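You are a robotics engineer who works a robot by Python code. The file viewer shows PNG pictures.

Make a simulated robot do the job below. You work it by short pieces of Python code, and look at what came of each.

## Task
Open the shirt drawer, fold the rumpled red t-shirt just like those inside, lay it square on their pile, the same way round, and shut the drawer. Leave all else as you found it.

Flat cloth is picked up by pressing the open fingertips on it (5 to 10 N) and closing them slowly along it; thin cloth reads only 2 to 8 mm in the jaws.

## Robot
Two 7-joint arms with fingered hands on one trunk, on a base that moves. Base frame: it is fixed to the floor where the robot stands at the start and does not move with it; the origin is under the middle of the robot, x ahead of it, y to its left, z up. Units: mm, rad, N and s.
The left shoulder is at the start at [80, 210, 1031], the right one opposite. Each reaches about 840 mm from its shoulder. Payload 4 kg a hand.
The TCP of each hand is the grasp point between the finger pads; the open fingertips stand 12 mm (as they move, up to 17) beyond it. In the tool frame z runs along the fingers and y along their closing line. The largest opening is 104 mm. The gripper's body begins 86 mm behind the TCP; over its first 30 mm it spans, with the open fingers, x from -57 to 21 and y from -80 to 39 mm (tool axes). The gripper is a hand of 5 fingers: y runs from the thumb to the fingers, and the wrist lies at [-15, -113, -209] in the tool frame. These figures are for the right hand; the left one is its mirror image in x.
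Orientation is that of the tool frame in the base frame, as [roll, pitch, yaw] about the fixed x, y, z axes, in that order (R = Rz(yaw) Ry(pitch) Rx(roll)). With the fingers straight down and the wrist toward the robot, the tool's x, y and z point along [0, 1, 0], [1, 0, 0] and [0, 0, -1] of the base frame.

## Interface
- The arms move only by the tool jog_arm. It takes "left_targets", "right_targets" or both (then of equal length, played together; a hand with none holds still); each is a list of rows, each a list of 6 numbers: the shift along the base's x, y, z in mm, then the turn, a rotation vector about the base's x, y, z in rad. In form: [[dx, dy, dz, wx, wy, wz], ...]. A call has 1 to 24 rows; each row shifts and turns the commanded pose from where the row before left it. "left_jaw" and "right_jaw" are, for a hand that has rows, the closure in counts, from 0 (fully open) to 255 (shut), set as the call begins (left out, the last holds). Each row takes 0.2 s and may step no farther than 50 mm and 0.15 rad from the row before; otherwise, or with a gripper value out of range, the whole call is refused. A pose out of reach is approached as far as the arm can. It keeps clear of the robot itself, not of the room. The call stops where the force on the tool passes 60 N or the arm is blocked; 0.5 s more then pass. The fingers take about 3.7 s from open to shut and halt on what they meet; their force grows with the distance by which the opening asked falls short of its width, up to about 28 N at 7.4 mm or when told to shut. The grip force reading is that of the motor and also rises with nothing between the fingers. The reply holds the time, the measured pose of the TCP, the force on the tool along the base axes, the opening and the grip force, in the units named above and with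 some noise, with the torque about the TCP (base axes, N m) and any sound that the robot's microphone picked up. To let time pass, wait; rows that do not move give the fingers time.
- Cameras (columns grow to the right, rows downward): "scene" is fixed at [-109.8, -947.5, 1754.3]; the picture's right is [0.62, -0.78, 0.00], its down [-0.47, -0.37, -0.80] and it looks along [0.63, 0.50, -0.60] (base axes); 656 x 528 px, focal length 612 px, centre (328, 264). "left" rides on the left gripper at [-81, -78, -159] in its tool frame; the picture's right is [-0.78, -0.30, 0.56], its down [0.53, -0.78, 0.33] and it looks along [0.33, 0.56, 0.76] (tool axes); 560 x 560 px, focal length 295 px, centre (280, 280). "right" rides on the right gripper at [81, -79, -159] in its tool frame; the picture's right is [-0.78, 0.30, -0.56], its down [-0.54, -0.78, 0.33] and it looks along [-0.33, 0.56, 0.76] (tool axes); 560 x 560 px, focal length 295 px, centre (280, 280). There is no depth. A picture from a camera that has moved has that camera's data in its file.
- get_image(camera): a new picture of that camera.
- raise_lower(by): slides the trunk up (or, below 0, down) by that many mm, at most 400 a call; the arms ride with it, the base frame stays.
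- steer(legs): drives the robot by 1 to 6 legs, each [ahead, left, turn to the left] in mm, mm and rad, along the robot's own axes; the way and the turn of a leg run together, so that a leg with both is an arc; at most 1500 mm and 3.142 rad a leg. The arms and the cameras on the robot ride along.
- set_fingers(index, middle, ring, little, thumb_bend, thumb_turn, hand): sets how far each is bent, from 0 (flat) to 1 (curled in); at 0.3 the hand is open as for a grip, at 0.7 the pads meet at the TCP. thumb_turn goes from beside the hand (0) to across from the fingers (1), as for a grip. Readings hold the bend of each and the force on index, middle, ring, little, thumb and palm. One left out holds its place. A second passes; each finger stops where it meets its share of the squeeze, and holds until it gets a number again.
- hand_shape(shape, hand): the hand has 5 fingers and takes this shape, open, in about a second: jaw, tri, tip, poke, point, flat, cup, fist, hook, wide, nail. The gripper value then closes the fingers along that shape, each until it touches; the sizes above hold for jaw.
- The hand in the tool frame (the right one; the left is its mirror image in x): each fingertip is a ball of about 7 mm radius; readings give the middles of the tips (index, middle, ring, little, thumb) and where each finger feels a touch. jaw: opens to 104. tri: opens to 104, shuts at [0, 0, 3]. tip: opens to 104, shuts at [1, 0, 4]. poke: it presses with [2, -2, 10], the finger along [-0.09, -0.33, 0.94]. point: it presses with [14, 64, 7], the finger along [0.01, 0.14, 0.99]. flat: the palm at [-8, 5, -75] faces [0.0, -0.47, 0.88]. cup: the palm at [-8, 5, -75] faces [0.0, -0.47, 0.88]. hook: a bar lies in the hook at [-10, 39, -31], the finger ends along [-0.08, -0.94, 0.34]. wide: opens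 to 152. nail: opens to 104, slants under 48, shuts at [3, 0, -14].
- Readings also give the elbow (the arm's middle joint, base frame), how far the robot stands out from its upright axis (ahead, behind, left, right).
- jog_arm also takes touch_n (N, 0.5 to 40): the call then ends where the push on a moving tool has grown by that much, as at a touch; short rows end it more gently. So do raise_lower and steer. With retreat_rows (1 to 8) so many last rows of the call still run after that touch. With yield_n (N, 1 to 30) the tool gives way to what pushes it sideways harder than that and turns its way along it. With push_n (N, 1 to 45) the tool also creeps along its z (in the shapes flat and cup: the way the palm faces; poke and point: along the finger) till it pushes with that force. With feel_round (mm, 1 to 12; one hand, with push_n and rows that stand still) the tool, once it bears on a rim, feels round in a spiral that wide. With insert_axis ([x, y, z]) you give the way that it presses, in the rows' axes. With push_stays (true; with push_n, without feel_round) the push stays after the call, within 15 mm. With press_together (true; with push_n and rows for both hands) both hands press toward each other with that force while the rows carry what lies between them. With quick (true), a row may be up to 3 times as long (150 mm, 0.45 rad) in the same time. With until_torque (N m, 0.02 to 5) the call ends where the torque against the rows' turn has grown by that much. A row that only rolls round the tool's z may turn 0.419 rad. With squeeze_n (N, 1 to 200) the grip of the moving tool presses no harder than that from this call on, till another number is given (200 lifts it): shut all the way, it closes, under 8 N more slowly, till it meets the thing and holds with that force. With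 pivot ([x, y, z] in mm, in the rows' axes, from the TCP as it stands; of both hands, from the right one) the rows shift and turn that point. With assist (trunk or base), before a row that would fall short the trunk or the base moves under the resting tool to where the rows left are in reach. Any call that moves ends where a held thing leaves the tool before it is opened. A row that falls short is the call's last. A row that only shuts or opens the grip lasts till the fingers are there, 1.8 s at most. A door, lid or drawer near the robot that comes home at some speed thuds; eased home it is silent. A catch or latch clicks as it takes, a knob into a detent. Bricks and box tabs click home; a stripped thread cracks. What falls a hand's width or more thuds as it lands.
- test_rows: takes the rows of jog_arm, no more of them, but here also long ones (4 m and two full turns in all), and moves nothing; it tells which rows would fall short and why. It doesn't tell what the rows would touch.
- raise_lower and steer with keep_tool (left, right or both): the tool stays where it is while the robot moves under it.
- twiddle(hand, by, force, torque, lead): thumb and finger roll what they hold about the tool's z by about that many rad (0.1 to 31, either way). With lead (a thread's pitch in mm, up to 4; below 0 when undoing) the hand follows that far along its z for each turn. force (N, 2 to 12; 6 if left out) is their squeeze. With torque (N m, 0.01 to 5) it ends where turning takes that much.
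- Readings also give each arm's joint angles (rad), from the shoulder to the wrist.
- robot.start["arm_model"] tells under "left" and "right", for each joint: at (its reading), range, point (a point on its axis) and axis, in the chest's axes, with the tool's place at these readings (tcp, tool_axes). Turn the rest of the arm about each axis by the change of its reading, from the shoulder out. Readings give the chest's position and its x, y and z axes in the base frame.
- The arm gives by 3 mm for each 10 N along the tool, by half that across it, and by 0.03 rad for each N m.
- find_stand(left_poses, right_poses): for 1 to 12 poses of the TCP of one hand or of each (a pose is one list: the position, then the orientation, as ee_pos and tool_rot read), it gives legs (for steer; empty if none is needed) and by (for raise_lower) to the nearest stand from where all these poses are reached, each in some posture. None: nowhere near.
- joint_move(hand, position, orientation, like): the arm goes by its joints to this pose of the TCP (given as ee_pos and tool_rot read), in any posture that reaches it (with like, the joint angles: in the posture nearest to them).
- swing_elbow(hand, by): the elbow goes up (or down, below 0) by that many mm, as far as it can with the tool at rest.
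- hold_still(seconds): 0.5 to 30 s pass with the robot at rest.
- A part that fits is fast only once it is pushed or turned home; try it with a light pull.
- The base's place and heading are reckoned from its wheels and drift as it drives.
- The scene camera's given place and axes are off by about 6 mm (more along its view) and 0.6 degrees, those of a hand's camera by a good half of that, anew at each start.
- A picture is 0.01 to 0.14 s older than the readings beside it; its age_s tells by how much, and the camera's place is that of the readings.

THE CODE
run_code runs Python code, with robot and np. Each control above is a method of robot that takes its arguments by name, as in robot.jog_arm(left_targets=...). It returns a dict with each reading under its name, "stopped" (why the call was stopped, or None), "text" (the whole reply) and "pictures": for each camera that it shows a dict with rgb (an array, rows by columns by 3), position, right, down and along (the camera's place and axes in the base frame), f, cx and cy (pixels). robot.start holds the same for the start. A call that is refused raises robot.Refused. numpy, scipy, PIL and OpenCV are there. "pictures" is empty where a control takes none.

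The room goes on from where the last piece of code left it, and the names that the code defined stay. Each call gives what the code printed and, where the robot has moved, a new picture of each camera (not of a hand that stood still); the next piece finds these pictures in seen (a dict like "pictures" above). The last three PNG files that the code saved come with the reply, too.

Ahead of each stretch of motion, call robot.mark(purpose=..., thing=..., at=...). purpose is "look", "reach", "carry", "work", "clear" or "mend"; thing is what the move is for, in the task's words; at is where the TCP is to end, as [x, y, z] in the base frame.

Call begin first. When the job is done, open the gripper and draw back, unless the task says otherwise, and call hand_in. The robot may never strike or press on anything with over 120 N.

Request:
begin()

```text
The code runs in /workdir/runs/start0.
clock: 0.0
left_ee_pos: [366.8, 220.0, 797.1]
left_tool_rot: [-3.14, 0.0, 1.573]
left_contact_force: [0.0, 0.0, 0.0]
left_moment: [0.0, 0.0, 0.0]
left_gripper_width: 103.7
left_finger_force: 0.1
left_shape: jaw
left_bend: [0.3, 0.3, 0.3, 0.3, 0.3, 0.97]
left_finger forces: [0.0, 0.0, 0.0, 0.0, 0.1, 0.0]
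left_fingertips: [[-5.8, 57.5, 3.4], [10.8, 59.4, 4.0], [27.5, 60.0, 0.2], [43.0, 56.7, -18.9], [-0.6, -59.2, 2.1]]
left_joint angles: [0.042, 0.229, 0.106, 2.417, 0.073, -2.004, -0.099]
left_elbow: [129.0, 210.0, 734.0]
right_ee_pos: [475.1, -133.1, 805.7]
right_tool_rot: [-3.14, 0.0, 1.569]
right_contact_force: [0.0, 0.0, 0.0]
right_moment: [0.0, 0.0, 0.0]
right_gripper_width: 103.7
right_finger_force: 0.0
right_shape: jaw
right_bend: [0.3, 0.3, 0.3, 0.3, 0.3, 0.97]
right_finger forces: [0.0, 0.1, 0.0, 0.0, 0.0, 0.0]
right_fingertips: [[6.1, 58.4, 3.1], [-11.2, 59.3, 4.5], [-28.4, 58.7, 0.3], [-42.9, 57.3, -19.2], [-0.5, -58.9, 1.8]]
right_joint angles: [-0.12, 0.515, -0.113, 2.014, -0.093, -1.892, 0.182]
right_elbow: [210.0, -197.0, 760.0]
trunk travel left (down, up): [-406.0, 434.0]
robot x, y, heading: [0.1, -2.1, -0.003]
stands out: [550.0, 270.0, 280.0, 280.0]
chest position: [2.0, 0.2, 1030.7]
chest axes: [[1.0, 0.0, -0.002], [0.0, 1.0, -0.0002], [0.002, 0.0002, 1.0]]
at 0 s; pictures: scene, right, left
```

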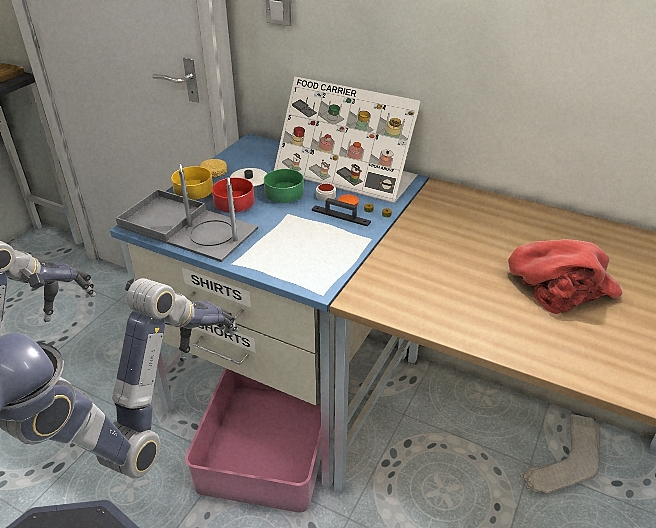

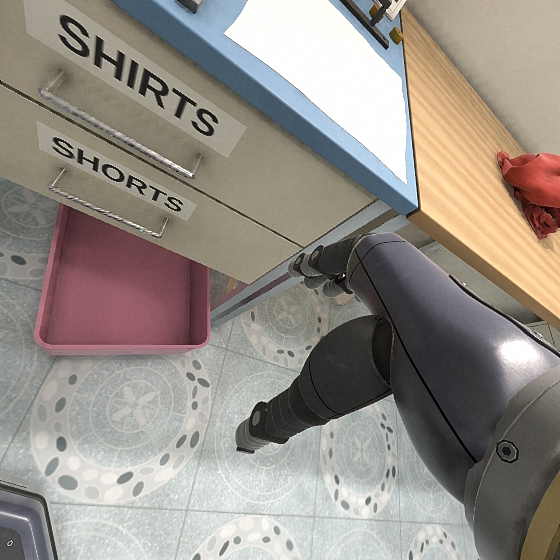

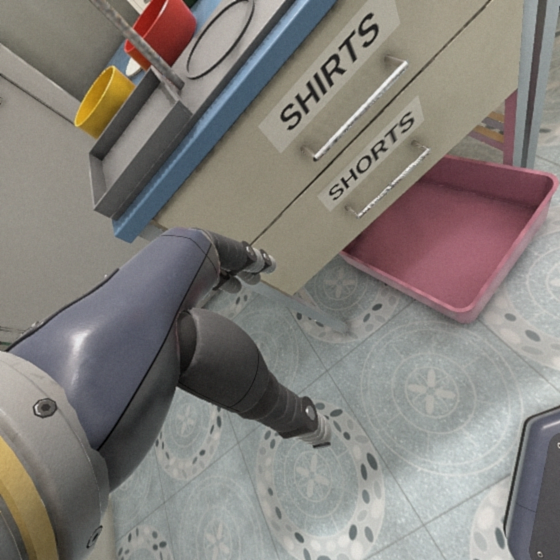

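```python
import numpy as np, cv2, os, json
from PIL import Image
from scipy.spatial.transform import Rotation as Rot
print(robot.start.keys())
P0=robot.start['pictures']
for k,v in P0.items():
    print(k,{a:(b if a!='rgb' else b.shape) for a,b in v.items()})
print(robot.start['arm_model'])
def save(p,name,box=None,s=2):
    im=Image.fromarray(p['rgb'] if isinstance(p,dict) else p)
    if box: im=im.crop(box)
    im=im.resize((int(im.width*s),int(im.height*s)),Image.LANCZOS); im.save(name)
save(P0['scene'],'a.png',s=2.4)
save(P0['scene'],'b.png',box=(480,210,656,340),s=6)
print(os.getcwd())
print([m for m in dir(robot) if not m.startswith('_')])
```

```text
dict_keys(['stopped', 'text', 'clock', 'left_ee_pos', 'left_tool_rot', 'left_contact_force', 'left_moment', 'left_gripper_width', 'left_finger_force', 'left_shape', 'left_bend', 'left_finger forces', 'left_fingertips', 'left_joint angles', 'left_elbow', 'right_ee_pos', 'right_tool_rot', 'right_contact_force', 'right_moment', 'right_gripper_width', 'right_finger_force', 'right_shape', 'right_bend', 'right_finger forces', 'right_fingertips', 'right_joint angles', 'right_elbow', 'trunk travel left (down, up)', 'robot x, y, heading', 'stands out', 'chest position', 'chest axes', 'pictures', 'arm_model'])
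scene {'position': array([-109.8, -947.5, 1754.3]), 'right': array([ 0.6199, -0.7847,  0.    ]), 'down': array([-0.4701, -0.3714, -0.8007]), 'along': array([ 0.6283,  0.4963, -0.5991]), 'f': 611.9, 'cx': 328.0, 'cy': 264.0, 'age_s': 0.053, 'rgb': (528, 656, 3)}
right {'position': array([395.8, -51.6, 964.2]), 'right': array([ 0.2953, -0.7763,  0.557 ]), 'down': array([-0.7776, -0.5339, -0.3319]), 'along': array([ 0.5551, -0.3351, -0.7613]), 'f': 295.2, 'cx': 280.0, 'cy': 280.0, 'age_s': 0.022, 'rgb': (560, 560, 3)}
left {'position': array([288.3, 139.3, 955.4]), 'right': array([-0.2953, -0.7771, -0.5558]), 'down': array([-0.7783,  0.5331, -0.3318]), 'along': array([ 0.5541,  0.3346, -0.7622]), 'f': 295.2, 'cx': 280.0, 'cy': 280.0, 'age_s': 0.032, 'rgb': (560, 560, 3)}
{'left': {'at': [0.04171, 0.22811, 0.10716, 2.41728, 0.074, -2.00364, -0.09879], 'range': [[-1.8675, 1.8675], [-1.15192, 2.16421], [-2.56563, 2.56563], [0.03491, 2.56563], [-2.86234, 2.86234], [-2.00713, 2.00713], [-3.00197, 3.00197]], 'point': [[77.8, 209.8, 70.3], [78.0, 209.8, 0.3], [98.5, 210.7, -87.3], [127.1, 209.7, -296.3], [154.5, 216.1, -202.4], [249.8, 234.5, -23.0], [292.0, 234.6, -78.8]], 'axis': [[-0.002, -0.0002, 1.0], [0.0417, -0.9991, -0.0001], [-0.2279, -0.0096, 0.9736], [0.1455, -0.9891, 0.0243], [-0.4672, -0.0903, -0.8795], [0.0807, -0.995, 0.0593], [-0.6033, -0.0014, 0.7975]], 'slides': [False, False, False, False, False, False, False], 'tcp': [363.7, 219.8, -232.0], 'tool_axes': [[-0.002, 1.0, 0.0002], [1.0, 0.002, 0.0019], [0.0019, 0.0002, -1.0]]}, 'right': {'at': [-0.12113, 0.51435, -0.11397, 2.01341, -0.09233, -1.89264, 0.18221], 'range': [[-1.8675, 1.8675], [-1.15192, 2.16421], [-2.56563, 2.56563], [0.03491, 2.56563], [-2.86234, 2.86234], [-2.00713, 2.00713], [-3.00197, 3.00197]], 'point':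 [[77.8, -210.2, 70.2], [78.0, -210.2, 0.2], [122.1, -204.8, -78.1], [208.1, -196.7, -270.5], [245.1, -183.2, -180.7], [357.9, -148.3, -14.3], [400.1, -148.4, -70.1]], 'axis': [[0.002, 0.0002, -1.0], [0.1209, -0.9927, 0.0], [0.4901, 0.0597, -0.8696], [0.2183, -0.9743, 0.0562], [0.5527, 0.1709, 0.8157], [0.1432, -0.9837, 0.1091], [0.604, -0.0005, -0.797]], 'slides': [False, False, False, False, False, False, False], 'tcp': [471.9, -133.4, -223.2], 'tool_axes': [[0.0013, 1.0, 0.0004], [1.0, -0.0013, 0.0028], [0.0028, 0.0004, -1.0]]}}
/workdir/runs/start0
['Refused', 'start']
at 0 s; pictures: a.png, b.png
```

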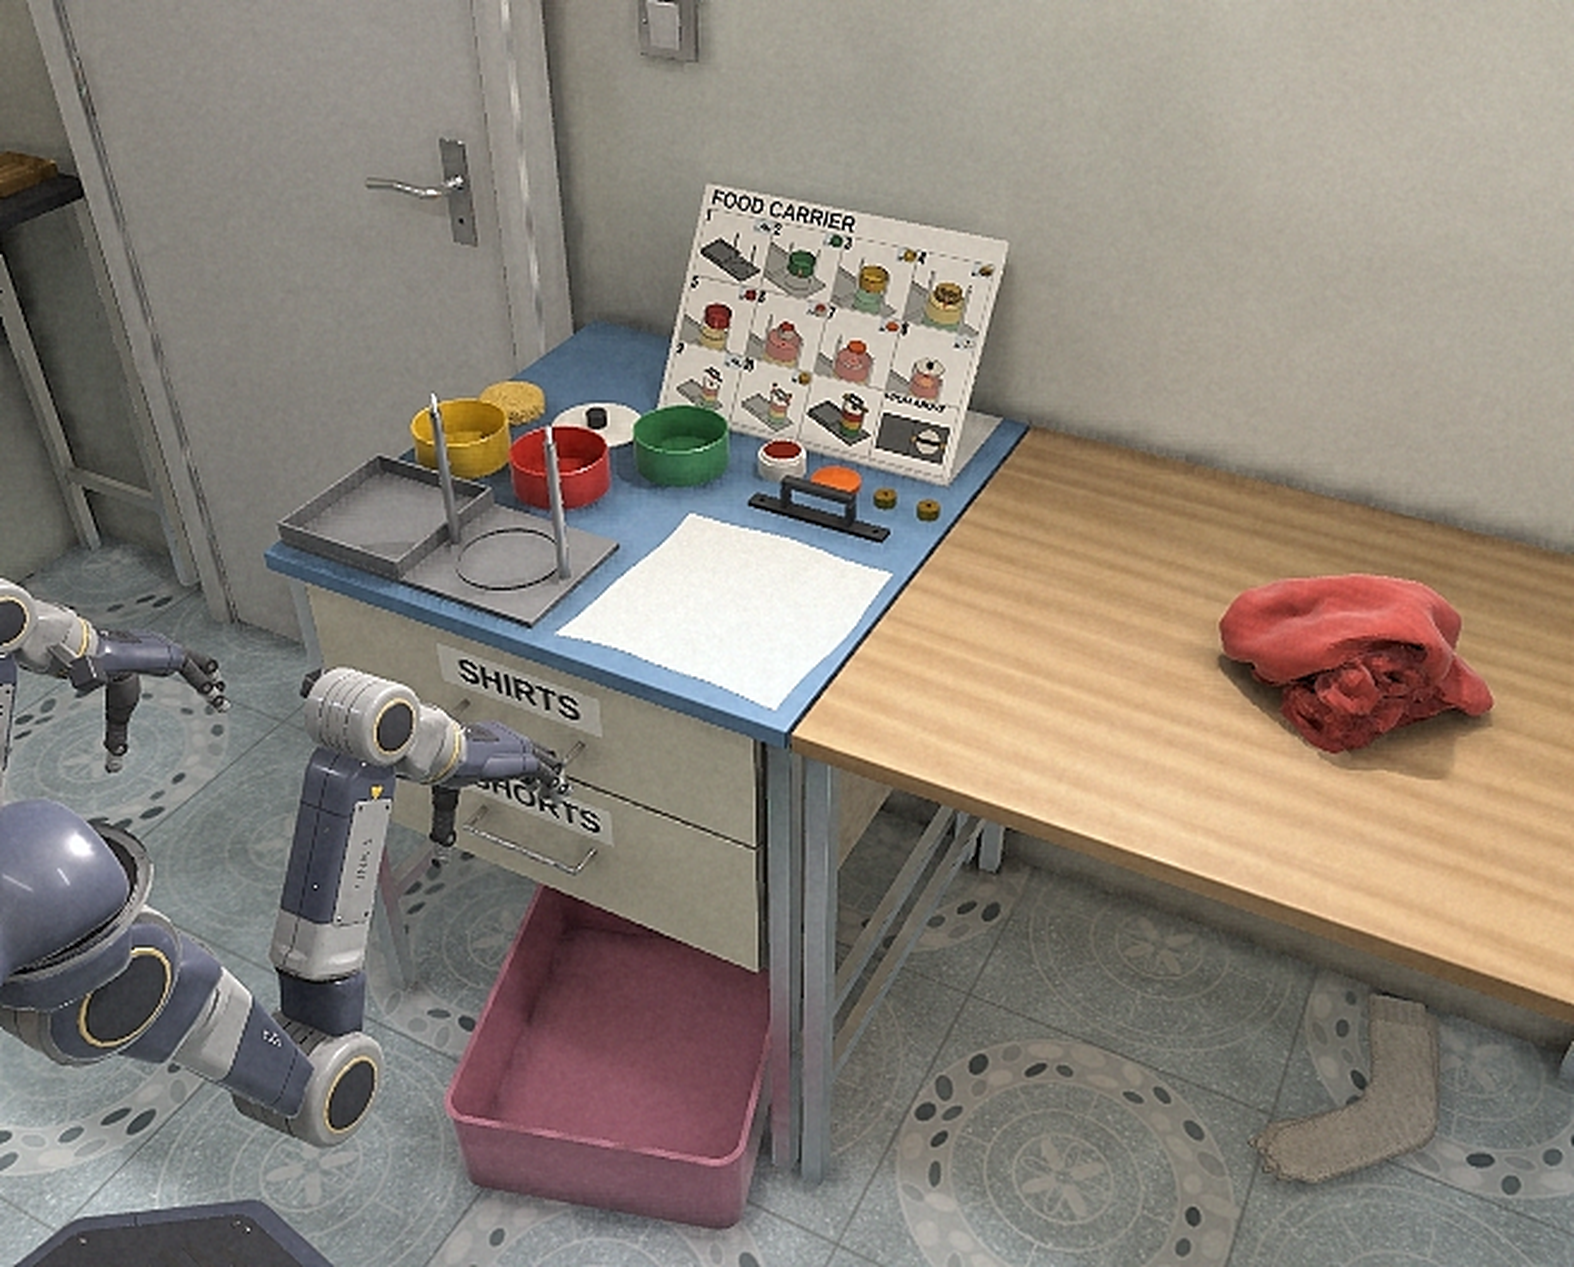

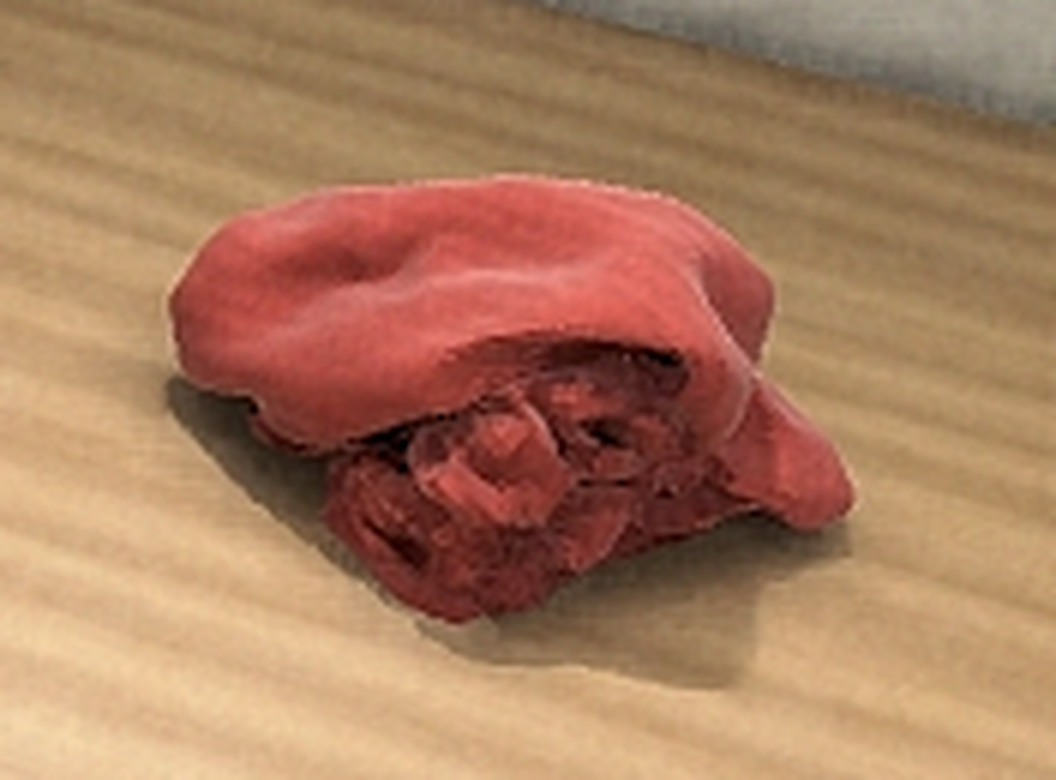

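```python
def ray(p,u,v):
    d=np.array(p['along'])+np.array(p['right'])*(u-p['cx'])/p['f']+np.array(p['down'])*(v-p['cy'])/p['f']
    return np.array(p['position'],float),d/np.linalg.norm(d)
def tri(*obs):
    A=np.zeros((3,3));b=np.zeros(3);R=[]
    for p,u,v in obs:
        o,d=ray(p,u,v);M=np.eye(3)-np.outer(d,d);A+=M;b+=M@o;R.append((o,M))
    x=np.linalg.solve(A,b)
    return x.round(1),[round(float(np.linalg.norm(M@(x-o))),1) for o,M in R]
def onz(p,u,v,z):
    o,d=ray(p,u,v);return (o+d*(z-o[2])/d[2]).round(1)
def proj(p,X):
    d=np.array(X,float)-p['position'];z=d@p['along']
    return np.stack([p['cx']+p['f']*(d@p['right'])/z,p['cy']+p['f']*(d@p['down'])/z],-1)
def grid(p,name,box=None,s=2,step=20):
    im=p['rgb']; 
    if box is None: box=(0,0,im.shape[1],im.shape[0])
    c=np.array(Image.fromarray(im).crop(box).resize((int((box[2]-box[0])*s),int((box[3]-box[1])*s)),Image.LANCZOS))
    c=np.ascontiguousarray(c)
    for u in range((box[0]//step+1)*step,box[2],step):
        x=int((u-box[0]+.5)*s);cv2.line(c,(x,0),(x,8),(255,255,0),1);cv2.putText(c,str(u),(x-12,20),0,.38,(255,255,0),1)
        for v in range((box[1]//step+1)*step,box[3],step):
            cv2.circle(c,(x,int((v-box[1]+.5)*s)),1,(0,255,255),-1)
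    for v in range((box[1]//step+1)*step,box[3],step):
        y=int((v-box[1]+.5)*s);cv2.line(c,(0,y),(8,y),(255,255,0),1);cv2.putText(c,str(v),(10,y+4),0,.38,(255,255,0),1)
    Image.fromarray(c).save(name)
grid(P0['right'],'a.png',(0,0,440,300),3)
grid(P0['left'],'b.png',(80,0,480,300),3)
grid(P0['scene'],'c.png',(100,200,360,420),5)
```

```text
at 0 s; pictures: a.png, b.png, c.png
```

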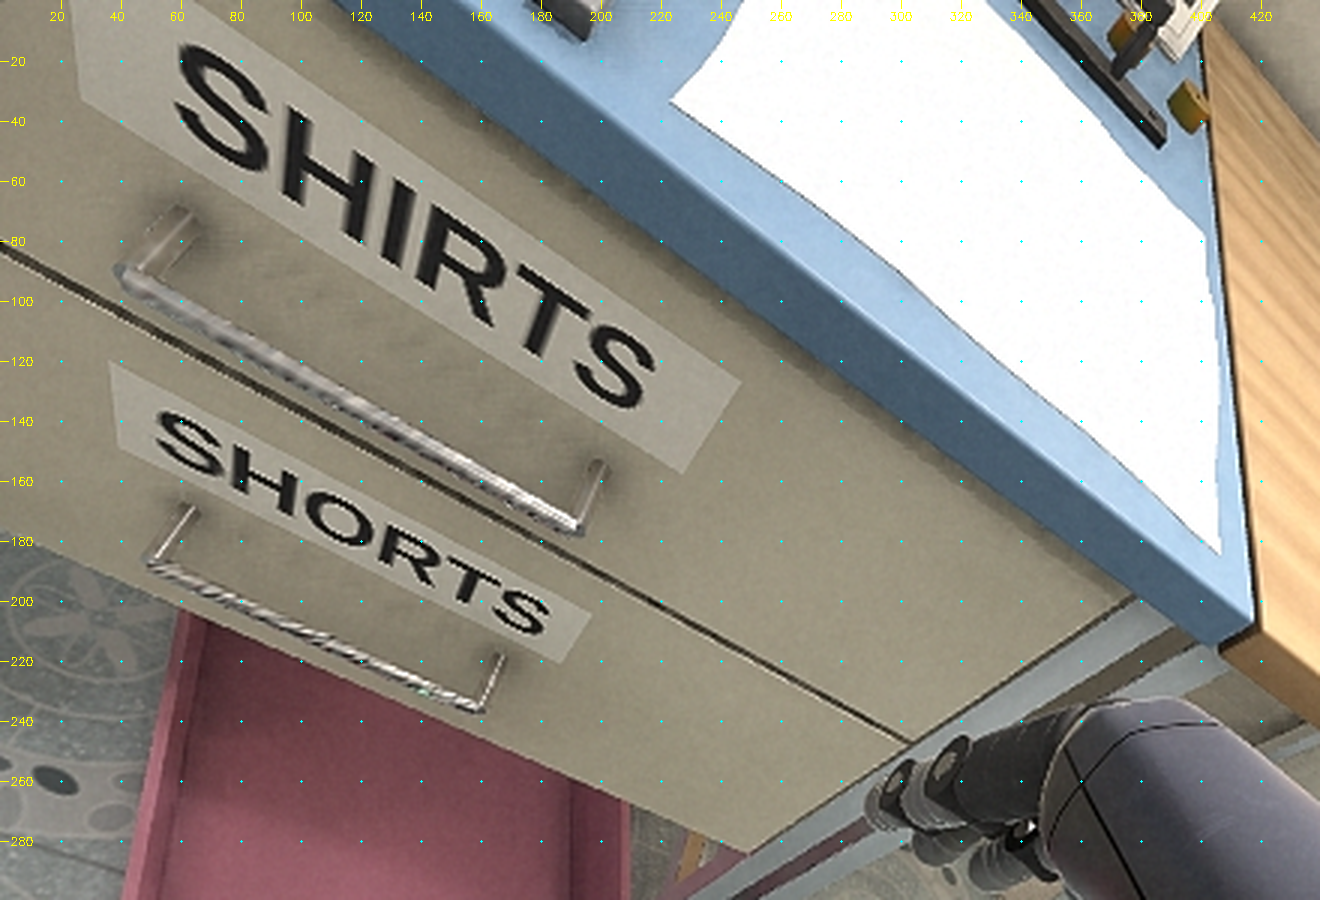

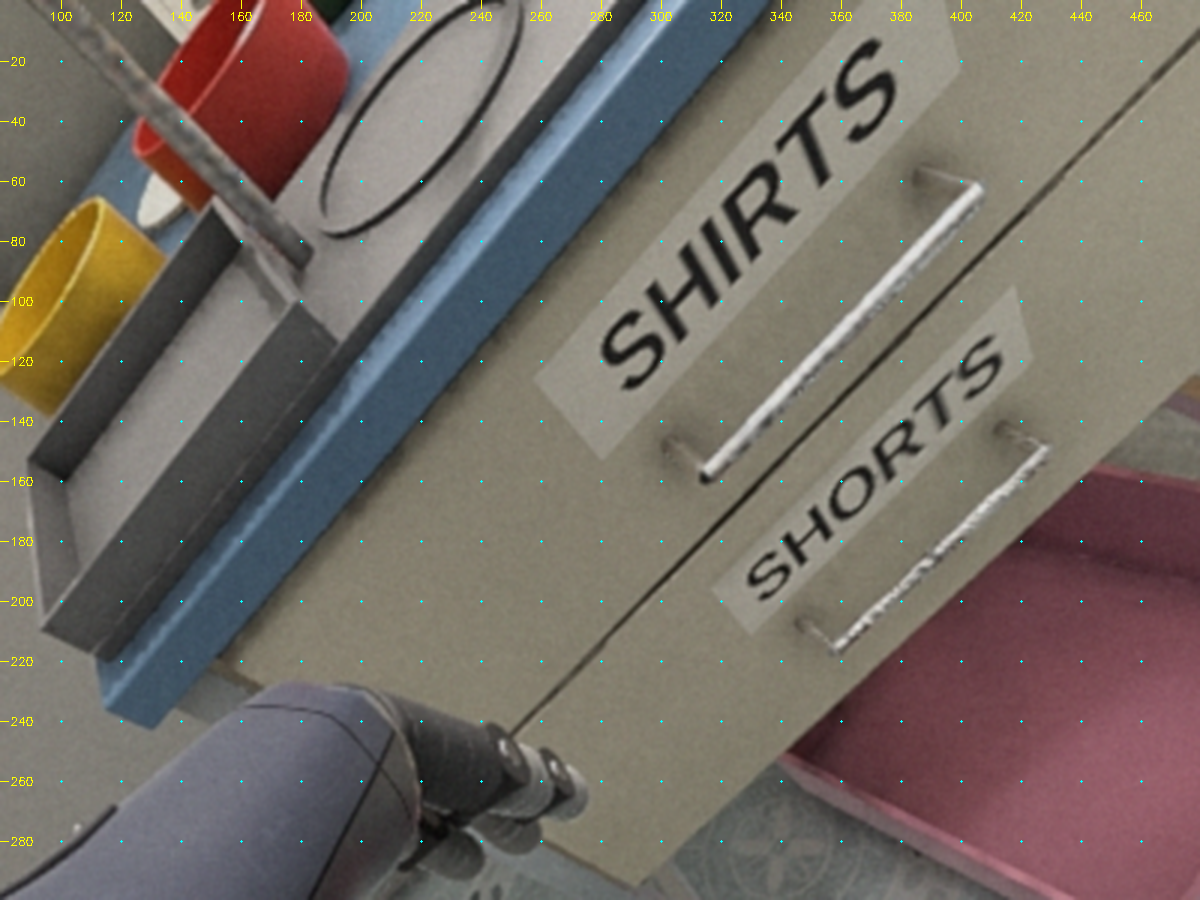

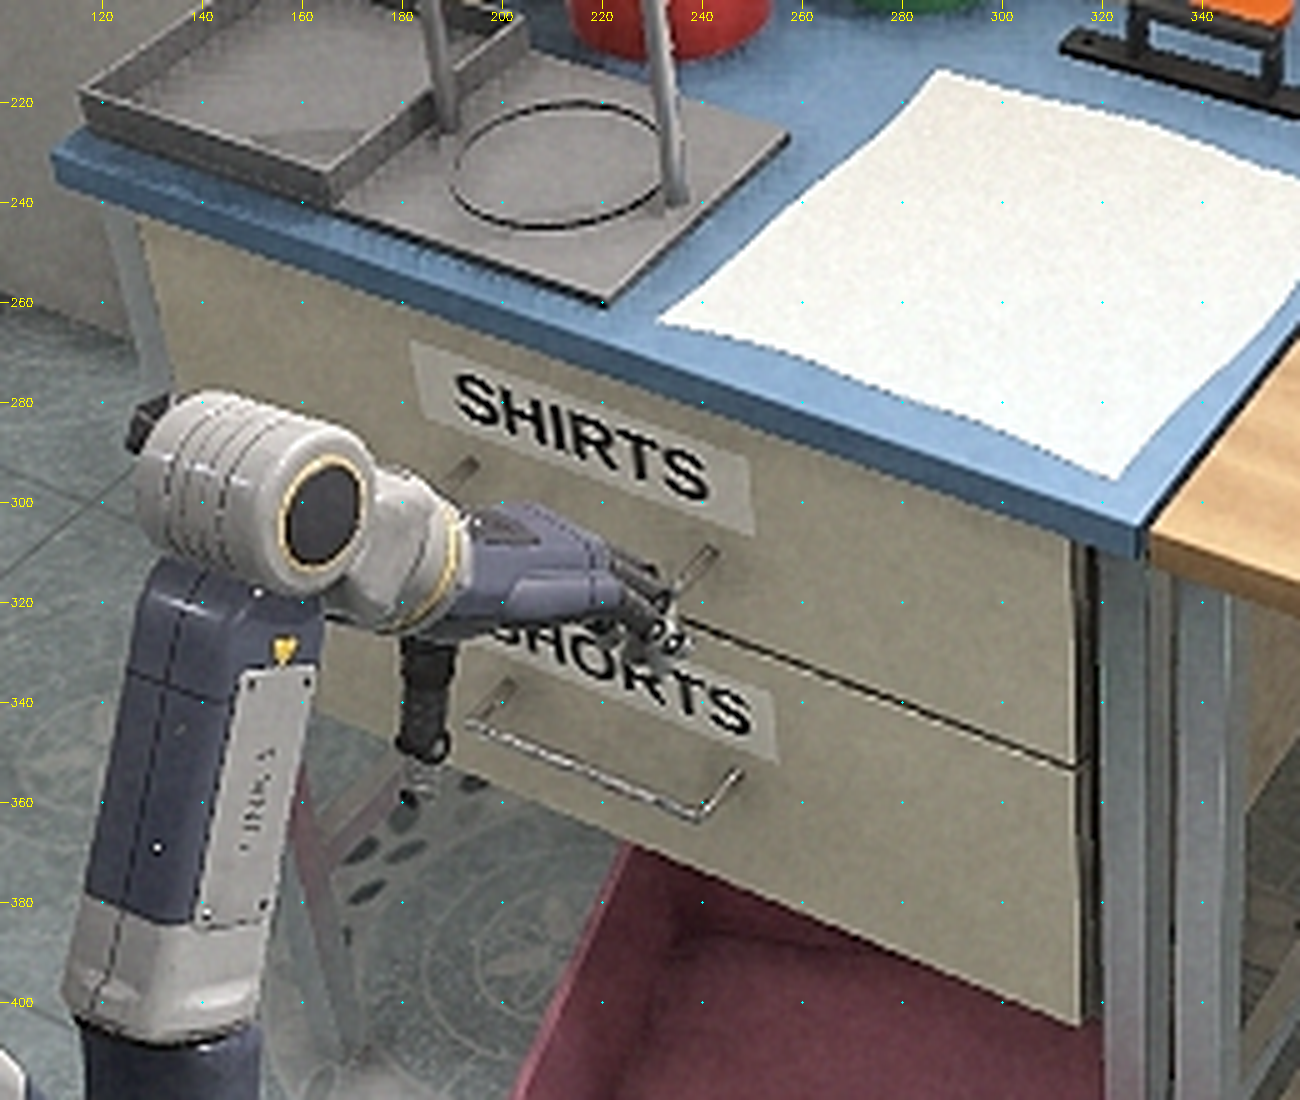

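```python
S,R_,L_=P0['scene'],P0['right'],P0['left']
print('handle L end',tri((R_,41,91),(L_,315,157.5)))
print('handle R end',tri((R_,192,175),(L_,405,62.5)))
print('handle L root',tri((R_,61,71),(L_,303,147),(S,194,292)))
print('handle R root',tri((R_,199.5,154),(L_,386,58),(S,242,309.5)))
print('label BR',tri((R_,227,157),(L_,399.5,23),(S,250.5,306)))
print('label BL',tri((R_,26,32),(L_,280,152),(S,184.5,283)))
print('shorts handle L',tri((R_,50,187),(L_,358,215.5),(S,194,344)))
print('shorts handle R',tri((R_,160,235),(L_,428,150),(S,239,362.5)))
print('blue corner R',tri((R_,417,206),(S,327,304)))
print('blue corner L',tri((L_,114,234),(S,110,231)))
print('paper FR',tri((R_,406,184),(S,323,295)))
print('paper FL',tri((R_,223,33),(S,231,263)))
print('drawer BR',tri((R_,301,247),(S,315,353)))
print('drawer2 BR',tri((R_,249,283),(S,315,404)))
for z in (830,840,850):
  print(z,[onz(S,u,v,z) for u,v in [(330,306),(429,177),(655,227),(655,414),(510,262),(556,312),(620,293),(570,240)]])
```

```text
handle L end (array([651. , 147.4, 654.7]), [2.8, 2.8])
handle R end (array([686.3, -16.7, 652.6]), [3.4, 3.4])
handle L root (array([686.4, 154.6, 664.4]), [7.9, 4.1, 11.3])
handle R root (array([713.8,  -4.2, 667.5]), [8.6, 4.8, 10.9])
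label BR (array([718.2, -33.8, 690.8]), [10.0, 5.1, 12.3])
label BL (array([682.8, 185.4, 684.5]), [8.4, 2.2, 10.5])
shorts handle L (array([643. , 142.5, 504.1]), [9.8, 6.2, 11.9])
shorts handle R (array([671.4, -12.6, 506.3]), [9.7, 7.6, 10.7])
blue corner R (array([ 746.1, -267.3,  807.5]), [8.8, 8.8])
blue corner L (array([639.2, 428. , 791. ]), [2.1, 2.1])
paper FR (array([ 765. , -240.7,  808.9]), [8.9, 8.9])
paper FL (array([724.6,  27.5, 803.9]), [9.4, 9.4])
drawer BR (array([ 748.3, -222.2,  614.7]), [10.2, 10.2])
drawer2 BR (array([ 743. , -222.6,  425.4]), [7.9, 7.9])
830 [array([ 735.4, -285.8,  830. ]), array([1409.2, -148.3,  830. ]), array([1548.5, -780.6,  830. ]), array([ 871.4, -963.9,  830. ]), array([1151.9, -538.2,  830. ]), array([1038.6, -703.4,  830. ]), array([1198.7, -796.3,  830. ]), array([1342.4, -621. ,  830. ])]
840 [array([ 726.2, -292.9,  840. ]), array([1392.7, -156.9,  840. ]), array([1530.6, -782.4,  840. ]), array([ 860.8, -963.7,  840. ]), array([1138.2, -542.7,  840. ]), array([1026.2, -706.1,  840. ]), array([1184.5, -797.9,  840. ]), array([1326.7, -624.5,  840. ])]
850 [array([ 717.1, -300.1,  850. ]), array([1376.3, -165.6,  850. ]), array([1512.6, -784.2,  850. ]), array([ 850.2, -963.5,  850. ]), array([1124.6, -547.1,  850. ]), array([1013.8, -708.7,  850. ]), array([1170.4, -799.5,  850. ]), array([1310.9, -628.1,  850. ])]
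at 0 s; pictures: none, as the robot has not moved
```

```python
grid(S,'a.png',(170,360,480,528),4.5,10)
grid(R_,'b.png',(0,160,400,560),3,20)
grid(L_,'c.png',(260,100,560,480),3.2,20)
```

```text
at 0 s; pictures: a.png, b.png, c.png
```

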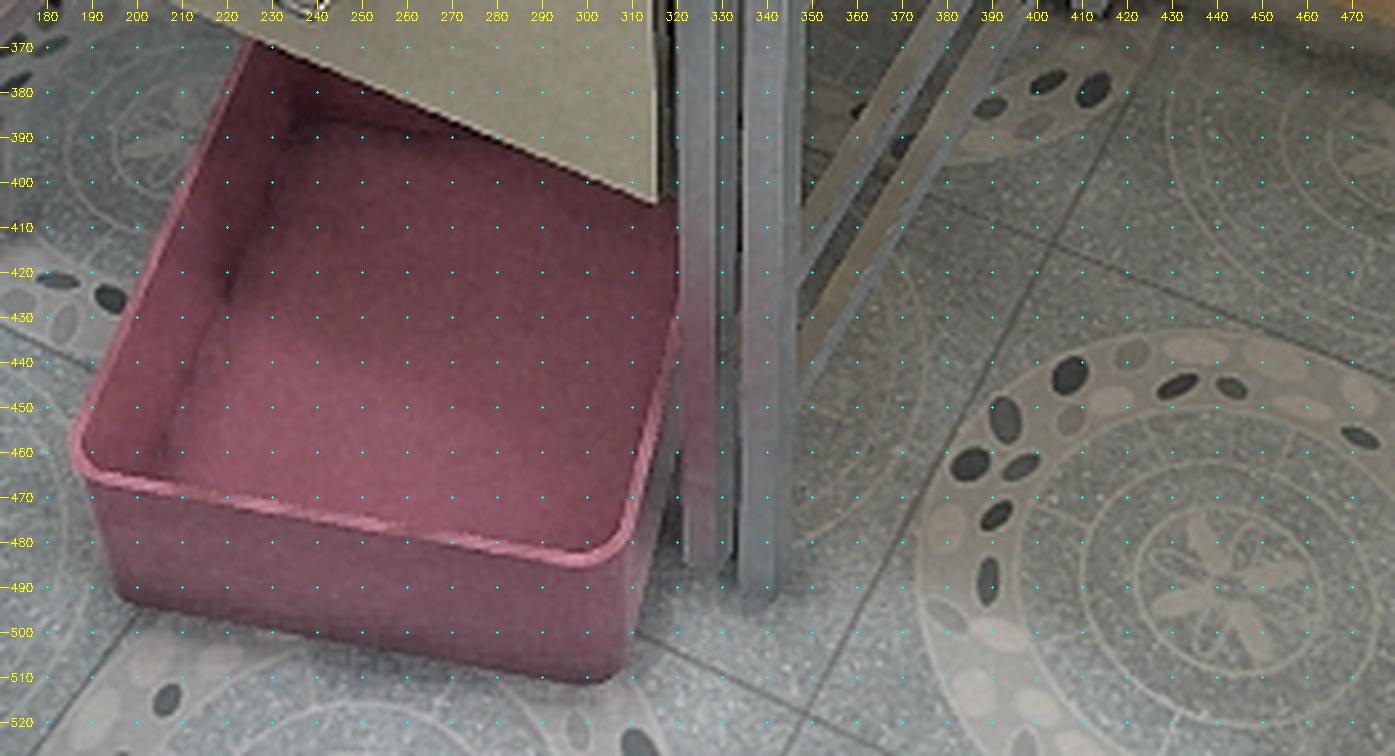

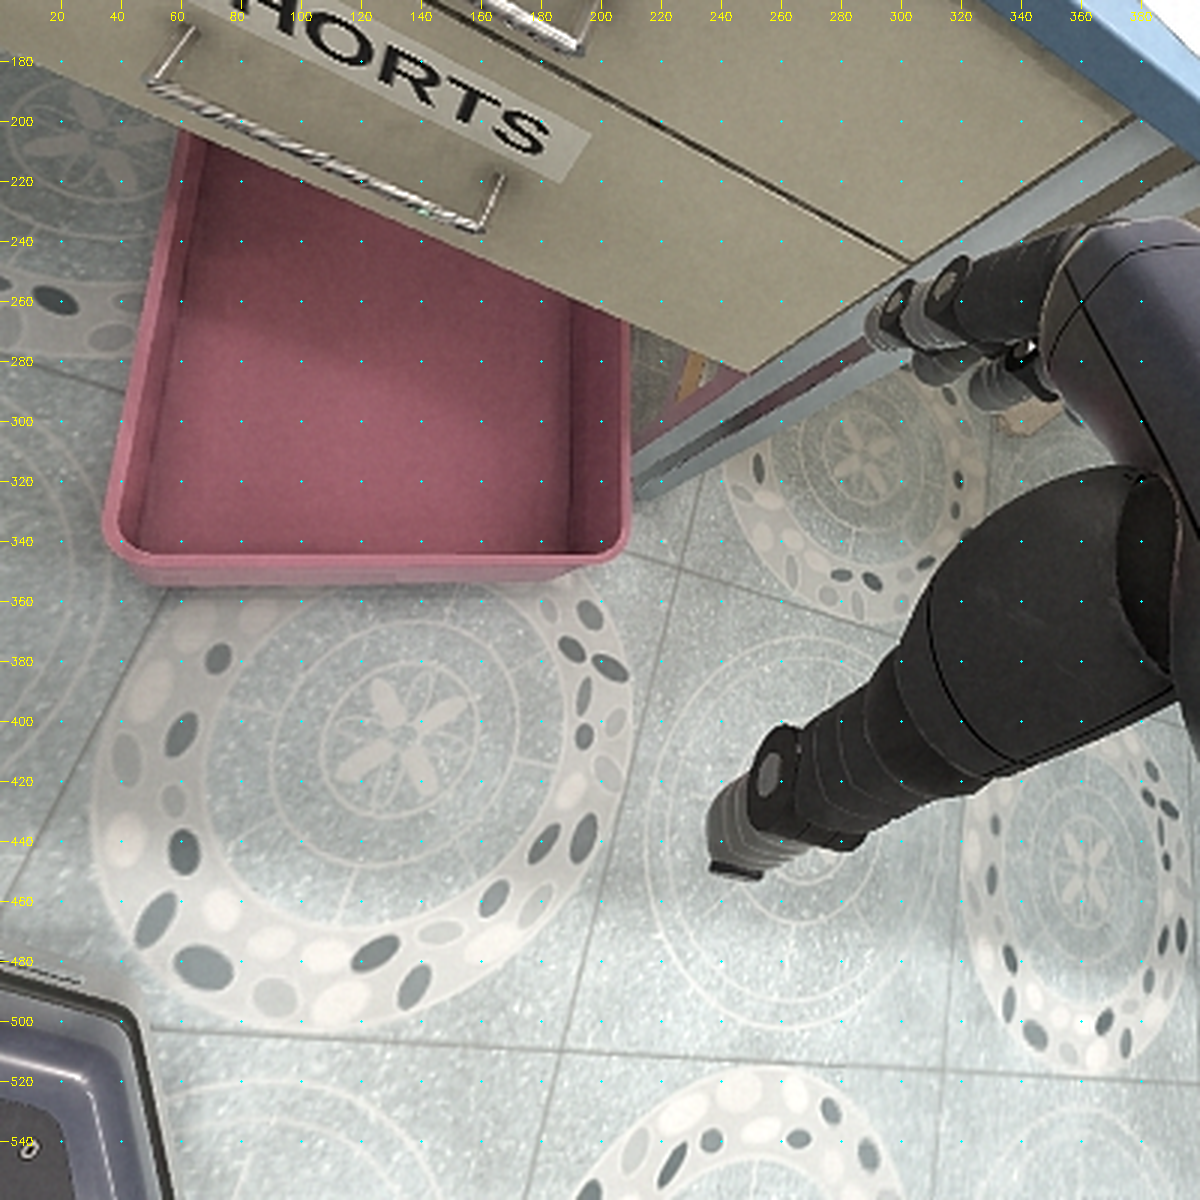

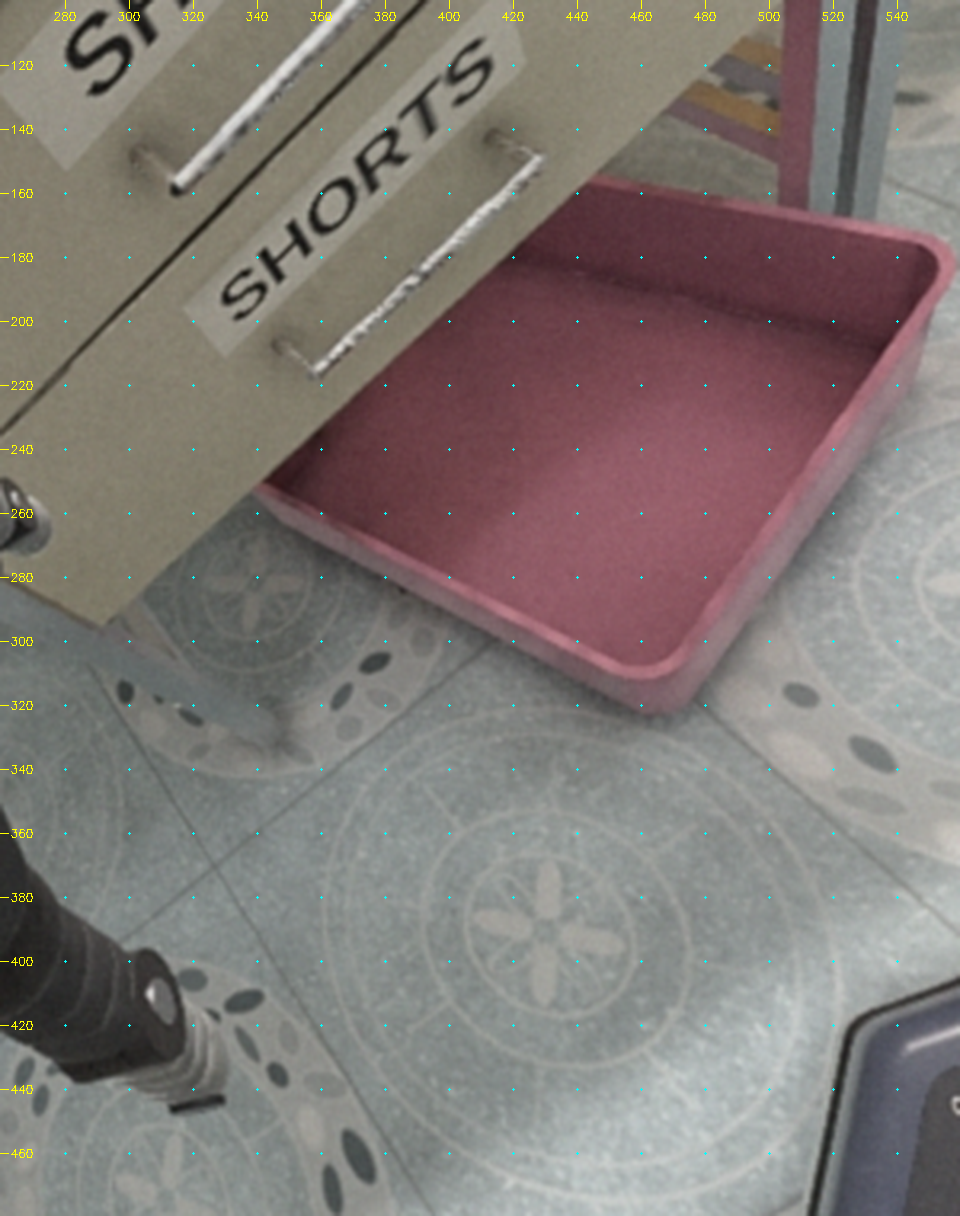

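```python
from scipy.optimize import least_squares
CAL={k:np.zeros(6) for k in('scene','left','right')}
def cam(p,name,c=None):
    c=CAL[name] if c is None else c
    M=np.stack([p['right'],p['down'],p['along']],1).astype(float)
    U,_,Vt=np.linalg.svd(M);M=U@Vt
    M2=M@Rot.from_rotvec(c[3:]).as_matrix()
    q=dict(p);q['position']=np.array(p['position'],float)+M@c[:3];q['right'],q['down'],q['along']=M2.T
    q['name']=name
    return q
pts={
'hL':[('right',41,91),('left',315,157.5)],
'hR':[('right',192,175),('left',405,62.5)],
'rL':[('right',61,71),('left',303,147),('scene',194,292)],
'rR':[('right',199.5,154),('left',386,58),('scene',242,309.5)],
'lBR':[('right',227,157),('left',399.5,23),('scene',250.5,306)],
'lBL':[('right',26,32),('left',280,152),('scene',184.5,283)],
'lTL':[('left',257.5,125.5),('scene',181.5,267.5)],
'lTR':[('right',246.5,126.5),('scene',249,290.5)],
'sL':[('right',50,187),('left',358,215.5),('scene',194,344)],
'sR':[('right',160,235),('left',428,150),('scene',239,362.5)],
'l2BR':[('right',186,220),('left',423.5,118.5),('scene',255,352)],
'cR':[('right',417,206),('scene',327,304)],
'cL':[('left',114,234),('scene',110,231)],
'pFR':[('right',406,184),('scene',323,295)],
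'pFL':[('right',223,33),('scene',231,263)],
'dBR':[('right',301,247),('scene',315,353)],
'd2BR':[('right',249,283),('scene',315,404)],
'fA':[('scene',206.5,515),('right',72,379),('left',510,316.5)],
'fB':[('right',60,404),('left',532,335)],
'fC':[('scene',194,425.5),('right',18,259),('left',376.5,306.5)],
'fD':[('scene',441,490),('right',287,312)],
'fE':[('right',28,207),('left',338.5,283)],
'fF':[('scene',311.5,525),('right',196,364.5)],
'fG':[('scene',389,488.5),('right',252,316)],
}
names=list(pts)
X0=np.array([tri(*[(P0[c],u,v) for c,u,v in pts[n]])[0] for n in names])
def res(x):
    cs={k:x[6*i:6*i+6] for i,k in enumerate(('scene','left','right'))}
    X=dict(zip(names,x[18:].reshape(-1,3)));r=[]
    C={k:cam(P0[k],k,cs[k]) for k in cs}
    for n in names:
        for c,u,v in pts[n]: r+=list((proj(C[c],X[n])-[u,v])/0.7)
        if n[0]=='f': r.append(X[n][2]/1)
    for a,b in [('hL','hR'),('rL','rR'),('hL','rL'),('sL','sR'),('lBR','lBL'),('lTL','lTR'),('cR','cL'),('cR','pFR'),('cR','pFL')]: r.append((X[a][2]-X[b][2])/1.)
    for a,b in [('hL','sL'),('hR','sR'),('dBR','d2BR'),('lBR','lTR'),('lBL','lTL')]: r+=list((X[a][:2]-X[b][:2])/1.)
    r+=list(cs['scene']/np.array([4,4,8,.007,.007,.007]))
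    for k in('left','right'): r+=list(cs[k]/np.array([2.2,2.2,4,.004,.004,.004]))
    return np.array(r)
sol=least_squares(res,np.r_[np.zeros(18),X0.ravel()],x_scale='jac')
print(sol.cost,len(sol.fun),len(sol.x))
for i,k in enumerate(('scene','left','right')): CAL[k]=sol.x[6*i:6*i+6].copy();print(k,CAL[k][:3].round(1),np.degrees(CAL[k][3:]).round(2))
XX=dict(zip(names,sol.x[18:].reshape(-1,3)))
for n in names: print(n,XX[n].round(1))
Sc=cam(S,'scene')
zt=XX['cR'][2]
print([onz(Sc,u,v,zt) for u,v in [(330,306),(429,177),(655,227),(655,414),(510,262),(556,312),(620,293),(570,240)]])
```

```text
21.484798482326333 158 90
scene [ -0.4   2.9 -16. ] [-0.46  0.09  0.03]
left [ 2.5 -0.9 -1.1] [-0.06  0.1   0.1 ]
right [-2.3 -2.9 -0.7] [ 0.09 -0.19 -0.08]
hL [641.9 144.8 663. ]
hR [673.8 -14.  662.9]
rL [680.  151.8 662.9]
rR [710.9  -5.6 662.6]
lBR [716.  -35.6 684.7]
lBL [674.1 180.9 684.8]
lTL [674.2 180.9 739.3]
lTR [716.  -35.8 739.4]
sL [642.5 143.7 492.7]
sR [673.7 -14.  492.7]
l2BR [714.6 -35.8 517.3]
cR [ 748.1 -268.6  798. ]
cL [617.5 405.4 798. ]
pFR [ 767.9 -241.8  798.4]
pFL [719.9  27.  797.9]
dBR [ 752.7 -223.4  597.4]
d2BR [ 752.5 -223.5  396.4]
fA [ 4.61e+02 -2.15e+01 -1.00e-01]
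fB [401.3 -32.4  -0. ]
fC [6.667e+02 2.620e+02 1.000e-01]
fD [ 9.836e+02 -5.482e+02  1.000e-01]
fE [8.113e+02 3.395e+02 1.000e-01]
fF [ 6.340e+02 -2.981e+02  1.000e-01]
fG [ 8.848e+02 -4.134e+02 -1.000e-01]
[array([ 746.8, -279.2,  798. ]), array([1435.1, -142.5,  798. ]), array([1581.9, -792.1,  798. ]), array([ 889.3, -979.9,  798. ]), array([1175.1, -541.2,  798. ]), array([1059.9, -711. ,  798. ]), array([1224.5, -807.3,  798. ]), array([1370.3, -627.1,  798. ])]
at 0 s; pictures: none, as the robot has not moved
```

```python
TH=0.194; O=np.array([748.,-269.,0]); U=np.array([np.cos(TH),np.sin(TH),0]); V=np.array([-np.sin(TH),np.cos(TH),0]); K=np.array([0,0,1.])
FM=np.stack([U,V,K],1)
def W(u,v=None,z=None):
    a=np.array(u,float) if v is None else np.array([u,v,z],float)
    return O+a@FM.T
def F(p): return (np.array(p,float)-O)@FM
def ori(tilt=90,yaw=0,roll=0):
    # tilt: angle of the fingers below the horizontal; yaw about z from the furniture's u; roll about the heading
    t=np.radians(tilt); z=np.array([np.cos(t),0,-np.sin(t)]); y=np.array([np.sin(t),0,np.cos(t)]); x=np.cross(y,z)
    return Rot.from_euler('z',TH+np.radians(yaw))*Rot.from_euler('x',np.radians(roll))*Rot.from_matrix(np.stack([x,y,z],1))
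ST=dict(robot.start)
def upd(r):
    ST.update({k:v for k,v in r.items() if k!='pictures'}); return r
def pose(h): return np.array(ST[h+'_ee_pos'],float),Rot.from_euler('xyz',ST[h+'_tool_rot'])
def show(r=None):
    if r is not None: print('stopped:',r.get('stopped'))
    for h in('left','right'):
        print(h,'F',F(ST[h+'_ee_pos']).round(1),'force',(np.array(ST[h+'_contact_force'])@FM).round(1),'w',ST[h+'_gripper_width'],'ff',ST[h+'_finger forces'],'elbow',F(ST[h+'_elbow']).round(),'q',np.round(ST[h+'_joint angles'],2))
    x,y,a=ST['robot x, y, heading']; print('base',F([x,y,0])[:2].round(),round(a-TH,3),'chest z',ST['chest position'][2],'t',ST['clock'])
from scipy.spatial.transform import Slerp
from scipy.interpolate import PchipInterpolator, CubicSpline
def pathfun(start,wps,smooth=True):
    ps=np.array([start[0]]+[w[0] for w in wps],float); Rs=[start[1]]
    for w in wps: Rs.append(w[1] if w[1] is not None else Rs[-1])
    d=[max(np.linalg.norm(ps[i+1]-ps[i]),(Rs[i+1]*Rs[i].inv()).magnitude()*333,1e-3) for i in range(len(wps))]
    s=np.r_[0,np.cumsum(d)]; L=s[-1]; s=s/L
    pf=PchipInterpolator(s,F(ps)) if smooth and len(wps)>1 else (lambda t:np.stack([np.interp(t,s,F(ps)[:,i]) for i in range(3)],-1))
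    sl=Slerp(s,Rot.concatenate(Rs))
    return (lambda t:(W(pf(t)),sl(np.clip(t,0,1)))),L
def ease(n,on=True):
    w=np.ones(n)
    if on and n>=4: w[0]=w[-1]=.5
    if on and n>=8: w[0]=w[-1]=.35; w[1]=w[-2]=.75
    t=np.r_[0,np.cumsum(w)]; return t/t[-1]
def rows_of(f,t):
    p,Rr=f(t); return np.c_[np.diff(p,axis=0),(Rr[1:]*Rr[:-1].inv()).as_rotvec()]
def plan(left=None,right=None,step=40,smooth=True,es=True,starts=None,n=None):
    fs={}
    for h,w in(('left',left),('right',right)):
        if w is not None: fs[h]=pathfun(starts[h] if starts and h in starts else pose(h),w,smooth)
    n=n or max(1,int(np.ceil(max(L for f,L in fs.values())/step)))
    while True:
        R={h:rows_of(f,ease(n,es)) for h,(f,L) in fs.items()}
        if all(np.linalg.norm(r[:,:3],axis=1).max()<=min(49.5,step*1.05) and np.linalg.norm(r[:,3:],axis=1).max()<=.148 for r in R.values()): return R
        n+=1
def test(R):
    n=len(next(iter(R.values())))
    if n>24:
        k=int(np.ceil(n/24)); R2={}
        for h,r in R.items():
            o=[]
            for i in range(0,n,k):
                q=Rot.identity()
                for x in r[i:i+k]: q=Rot.from_rotvec(x[3:])*q
                o.append(np.r_[r[i:i+k,:3].sum(0),q.as_rotvec()])
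            R2[h]=np.array(o)
        R=R2
    r=robot.test_rows(**{h+'_targets':np.round(x,4).tolist() for h,x in R.items()}); print(r['text'][:900]); return r
def run(R,**kw):
    n=len(next(iter(R.values())))
    for i in range(0,n,24):
        r=upd(robot.jog_arm(**{h+'_targets':np.round(x[i:i+24],4).tolist() for h,x in R.items()},**kw))
        if r['stopped']: break
    return r
def go(left=None,right=None,step=40,smooth=True,es=True,starts=None,n=None,**kw):
    return run(plan(left,right,step,smooth,es,starts,n),**kw)
def mark(purpose,thing,at): robot.mark(purpose=purpose,thing=thing,at=[float(round(a,1)) for a in at])
def pl(p,Rr): return [float(a) for a in np.r_[p,Rr.as_euler('xyz')]]
H=F((XX['hL']+XX['hR'])/2); print(H, F(XX['rL']),F(XX['rR']),F(XX['dBR']))
show()
Rg=ori(42); zg=Rg.apply([0,0,1])
G=W(H+[0,8,0])
test(plan(right=[(G-zg*70,Rg),(G,Rg),(G-U*420,Rg)],smooth=False,step=49))
print(robot.find_stand(right_poses=[pl(G,Rg),pl(G-U*200,Rg),pl(G-U*420,Rg)])['text'])
```

```text
[-23.9652475  345.48956484 662.96075194] [ 14.42794188 425.970114   662.88059468] [ 14.36449802 265.63313622 662.60874709] [ 13.43713824  43.78712709 597.43890534]
left F [-279.8  553.3  797.1] force [0. 0. 0.] w 103.7 ff [0.0, 0.0, 0.0, 0.0, 0.1, 0.0] elbow [-515.  589.  734.] q [ 0.04  0.23  0.11  2.42  0.07 -2.   -0.1 ]
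right F [-241.6  186.   805.7] force [0. 0. 0.] w 103.7 ff [0.0, 0.1, 0.0, 0.0, 0.0, 0.0] elbow [-514.  174.  760.] q [-0.12  0.52 -0.11  2.01 -0.09 -1.89  0.18]
base [-682.  406.] -0.197 chest z 1030.7 t 0.0
every row is in reach
right fingertips at the last pose, as now bent (base frame): [[283.0, 6.0, 705.0], [287.0, -10.0, 705.0], [288.0, -27.0, 708.0], [275.0, -45.0, 719.0], [206.0, -15.0, 618.0]]
legs: []
by: -100.0
at 0 s; pictures: scene
```

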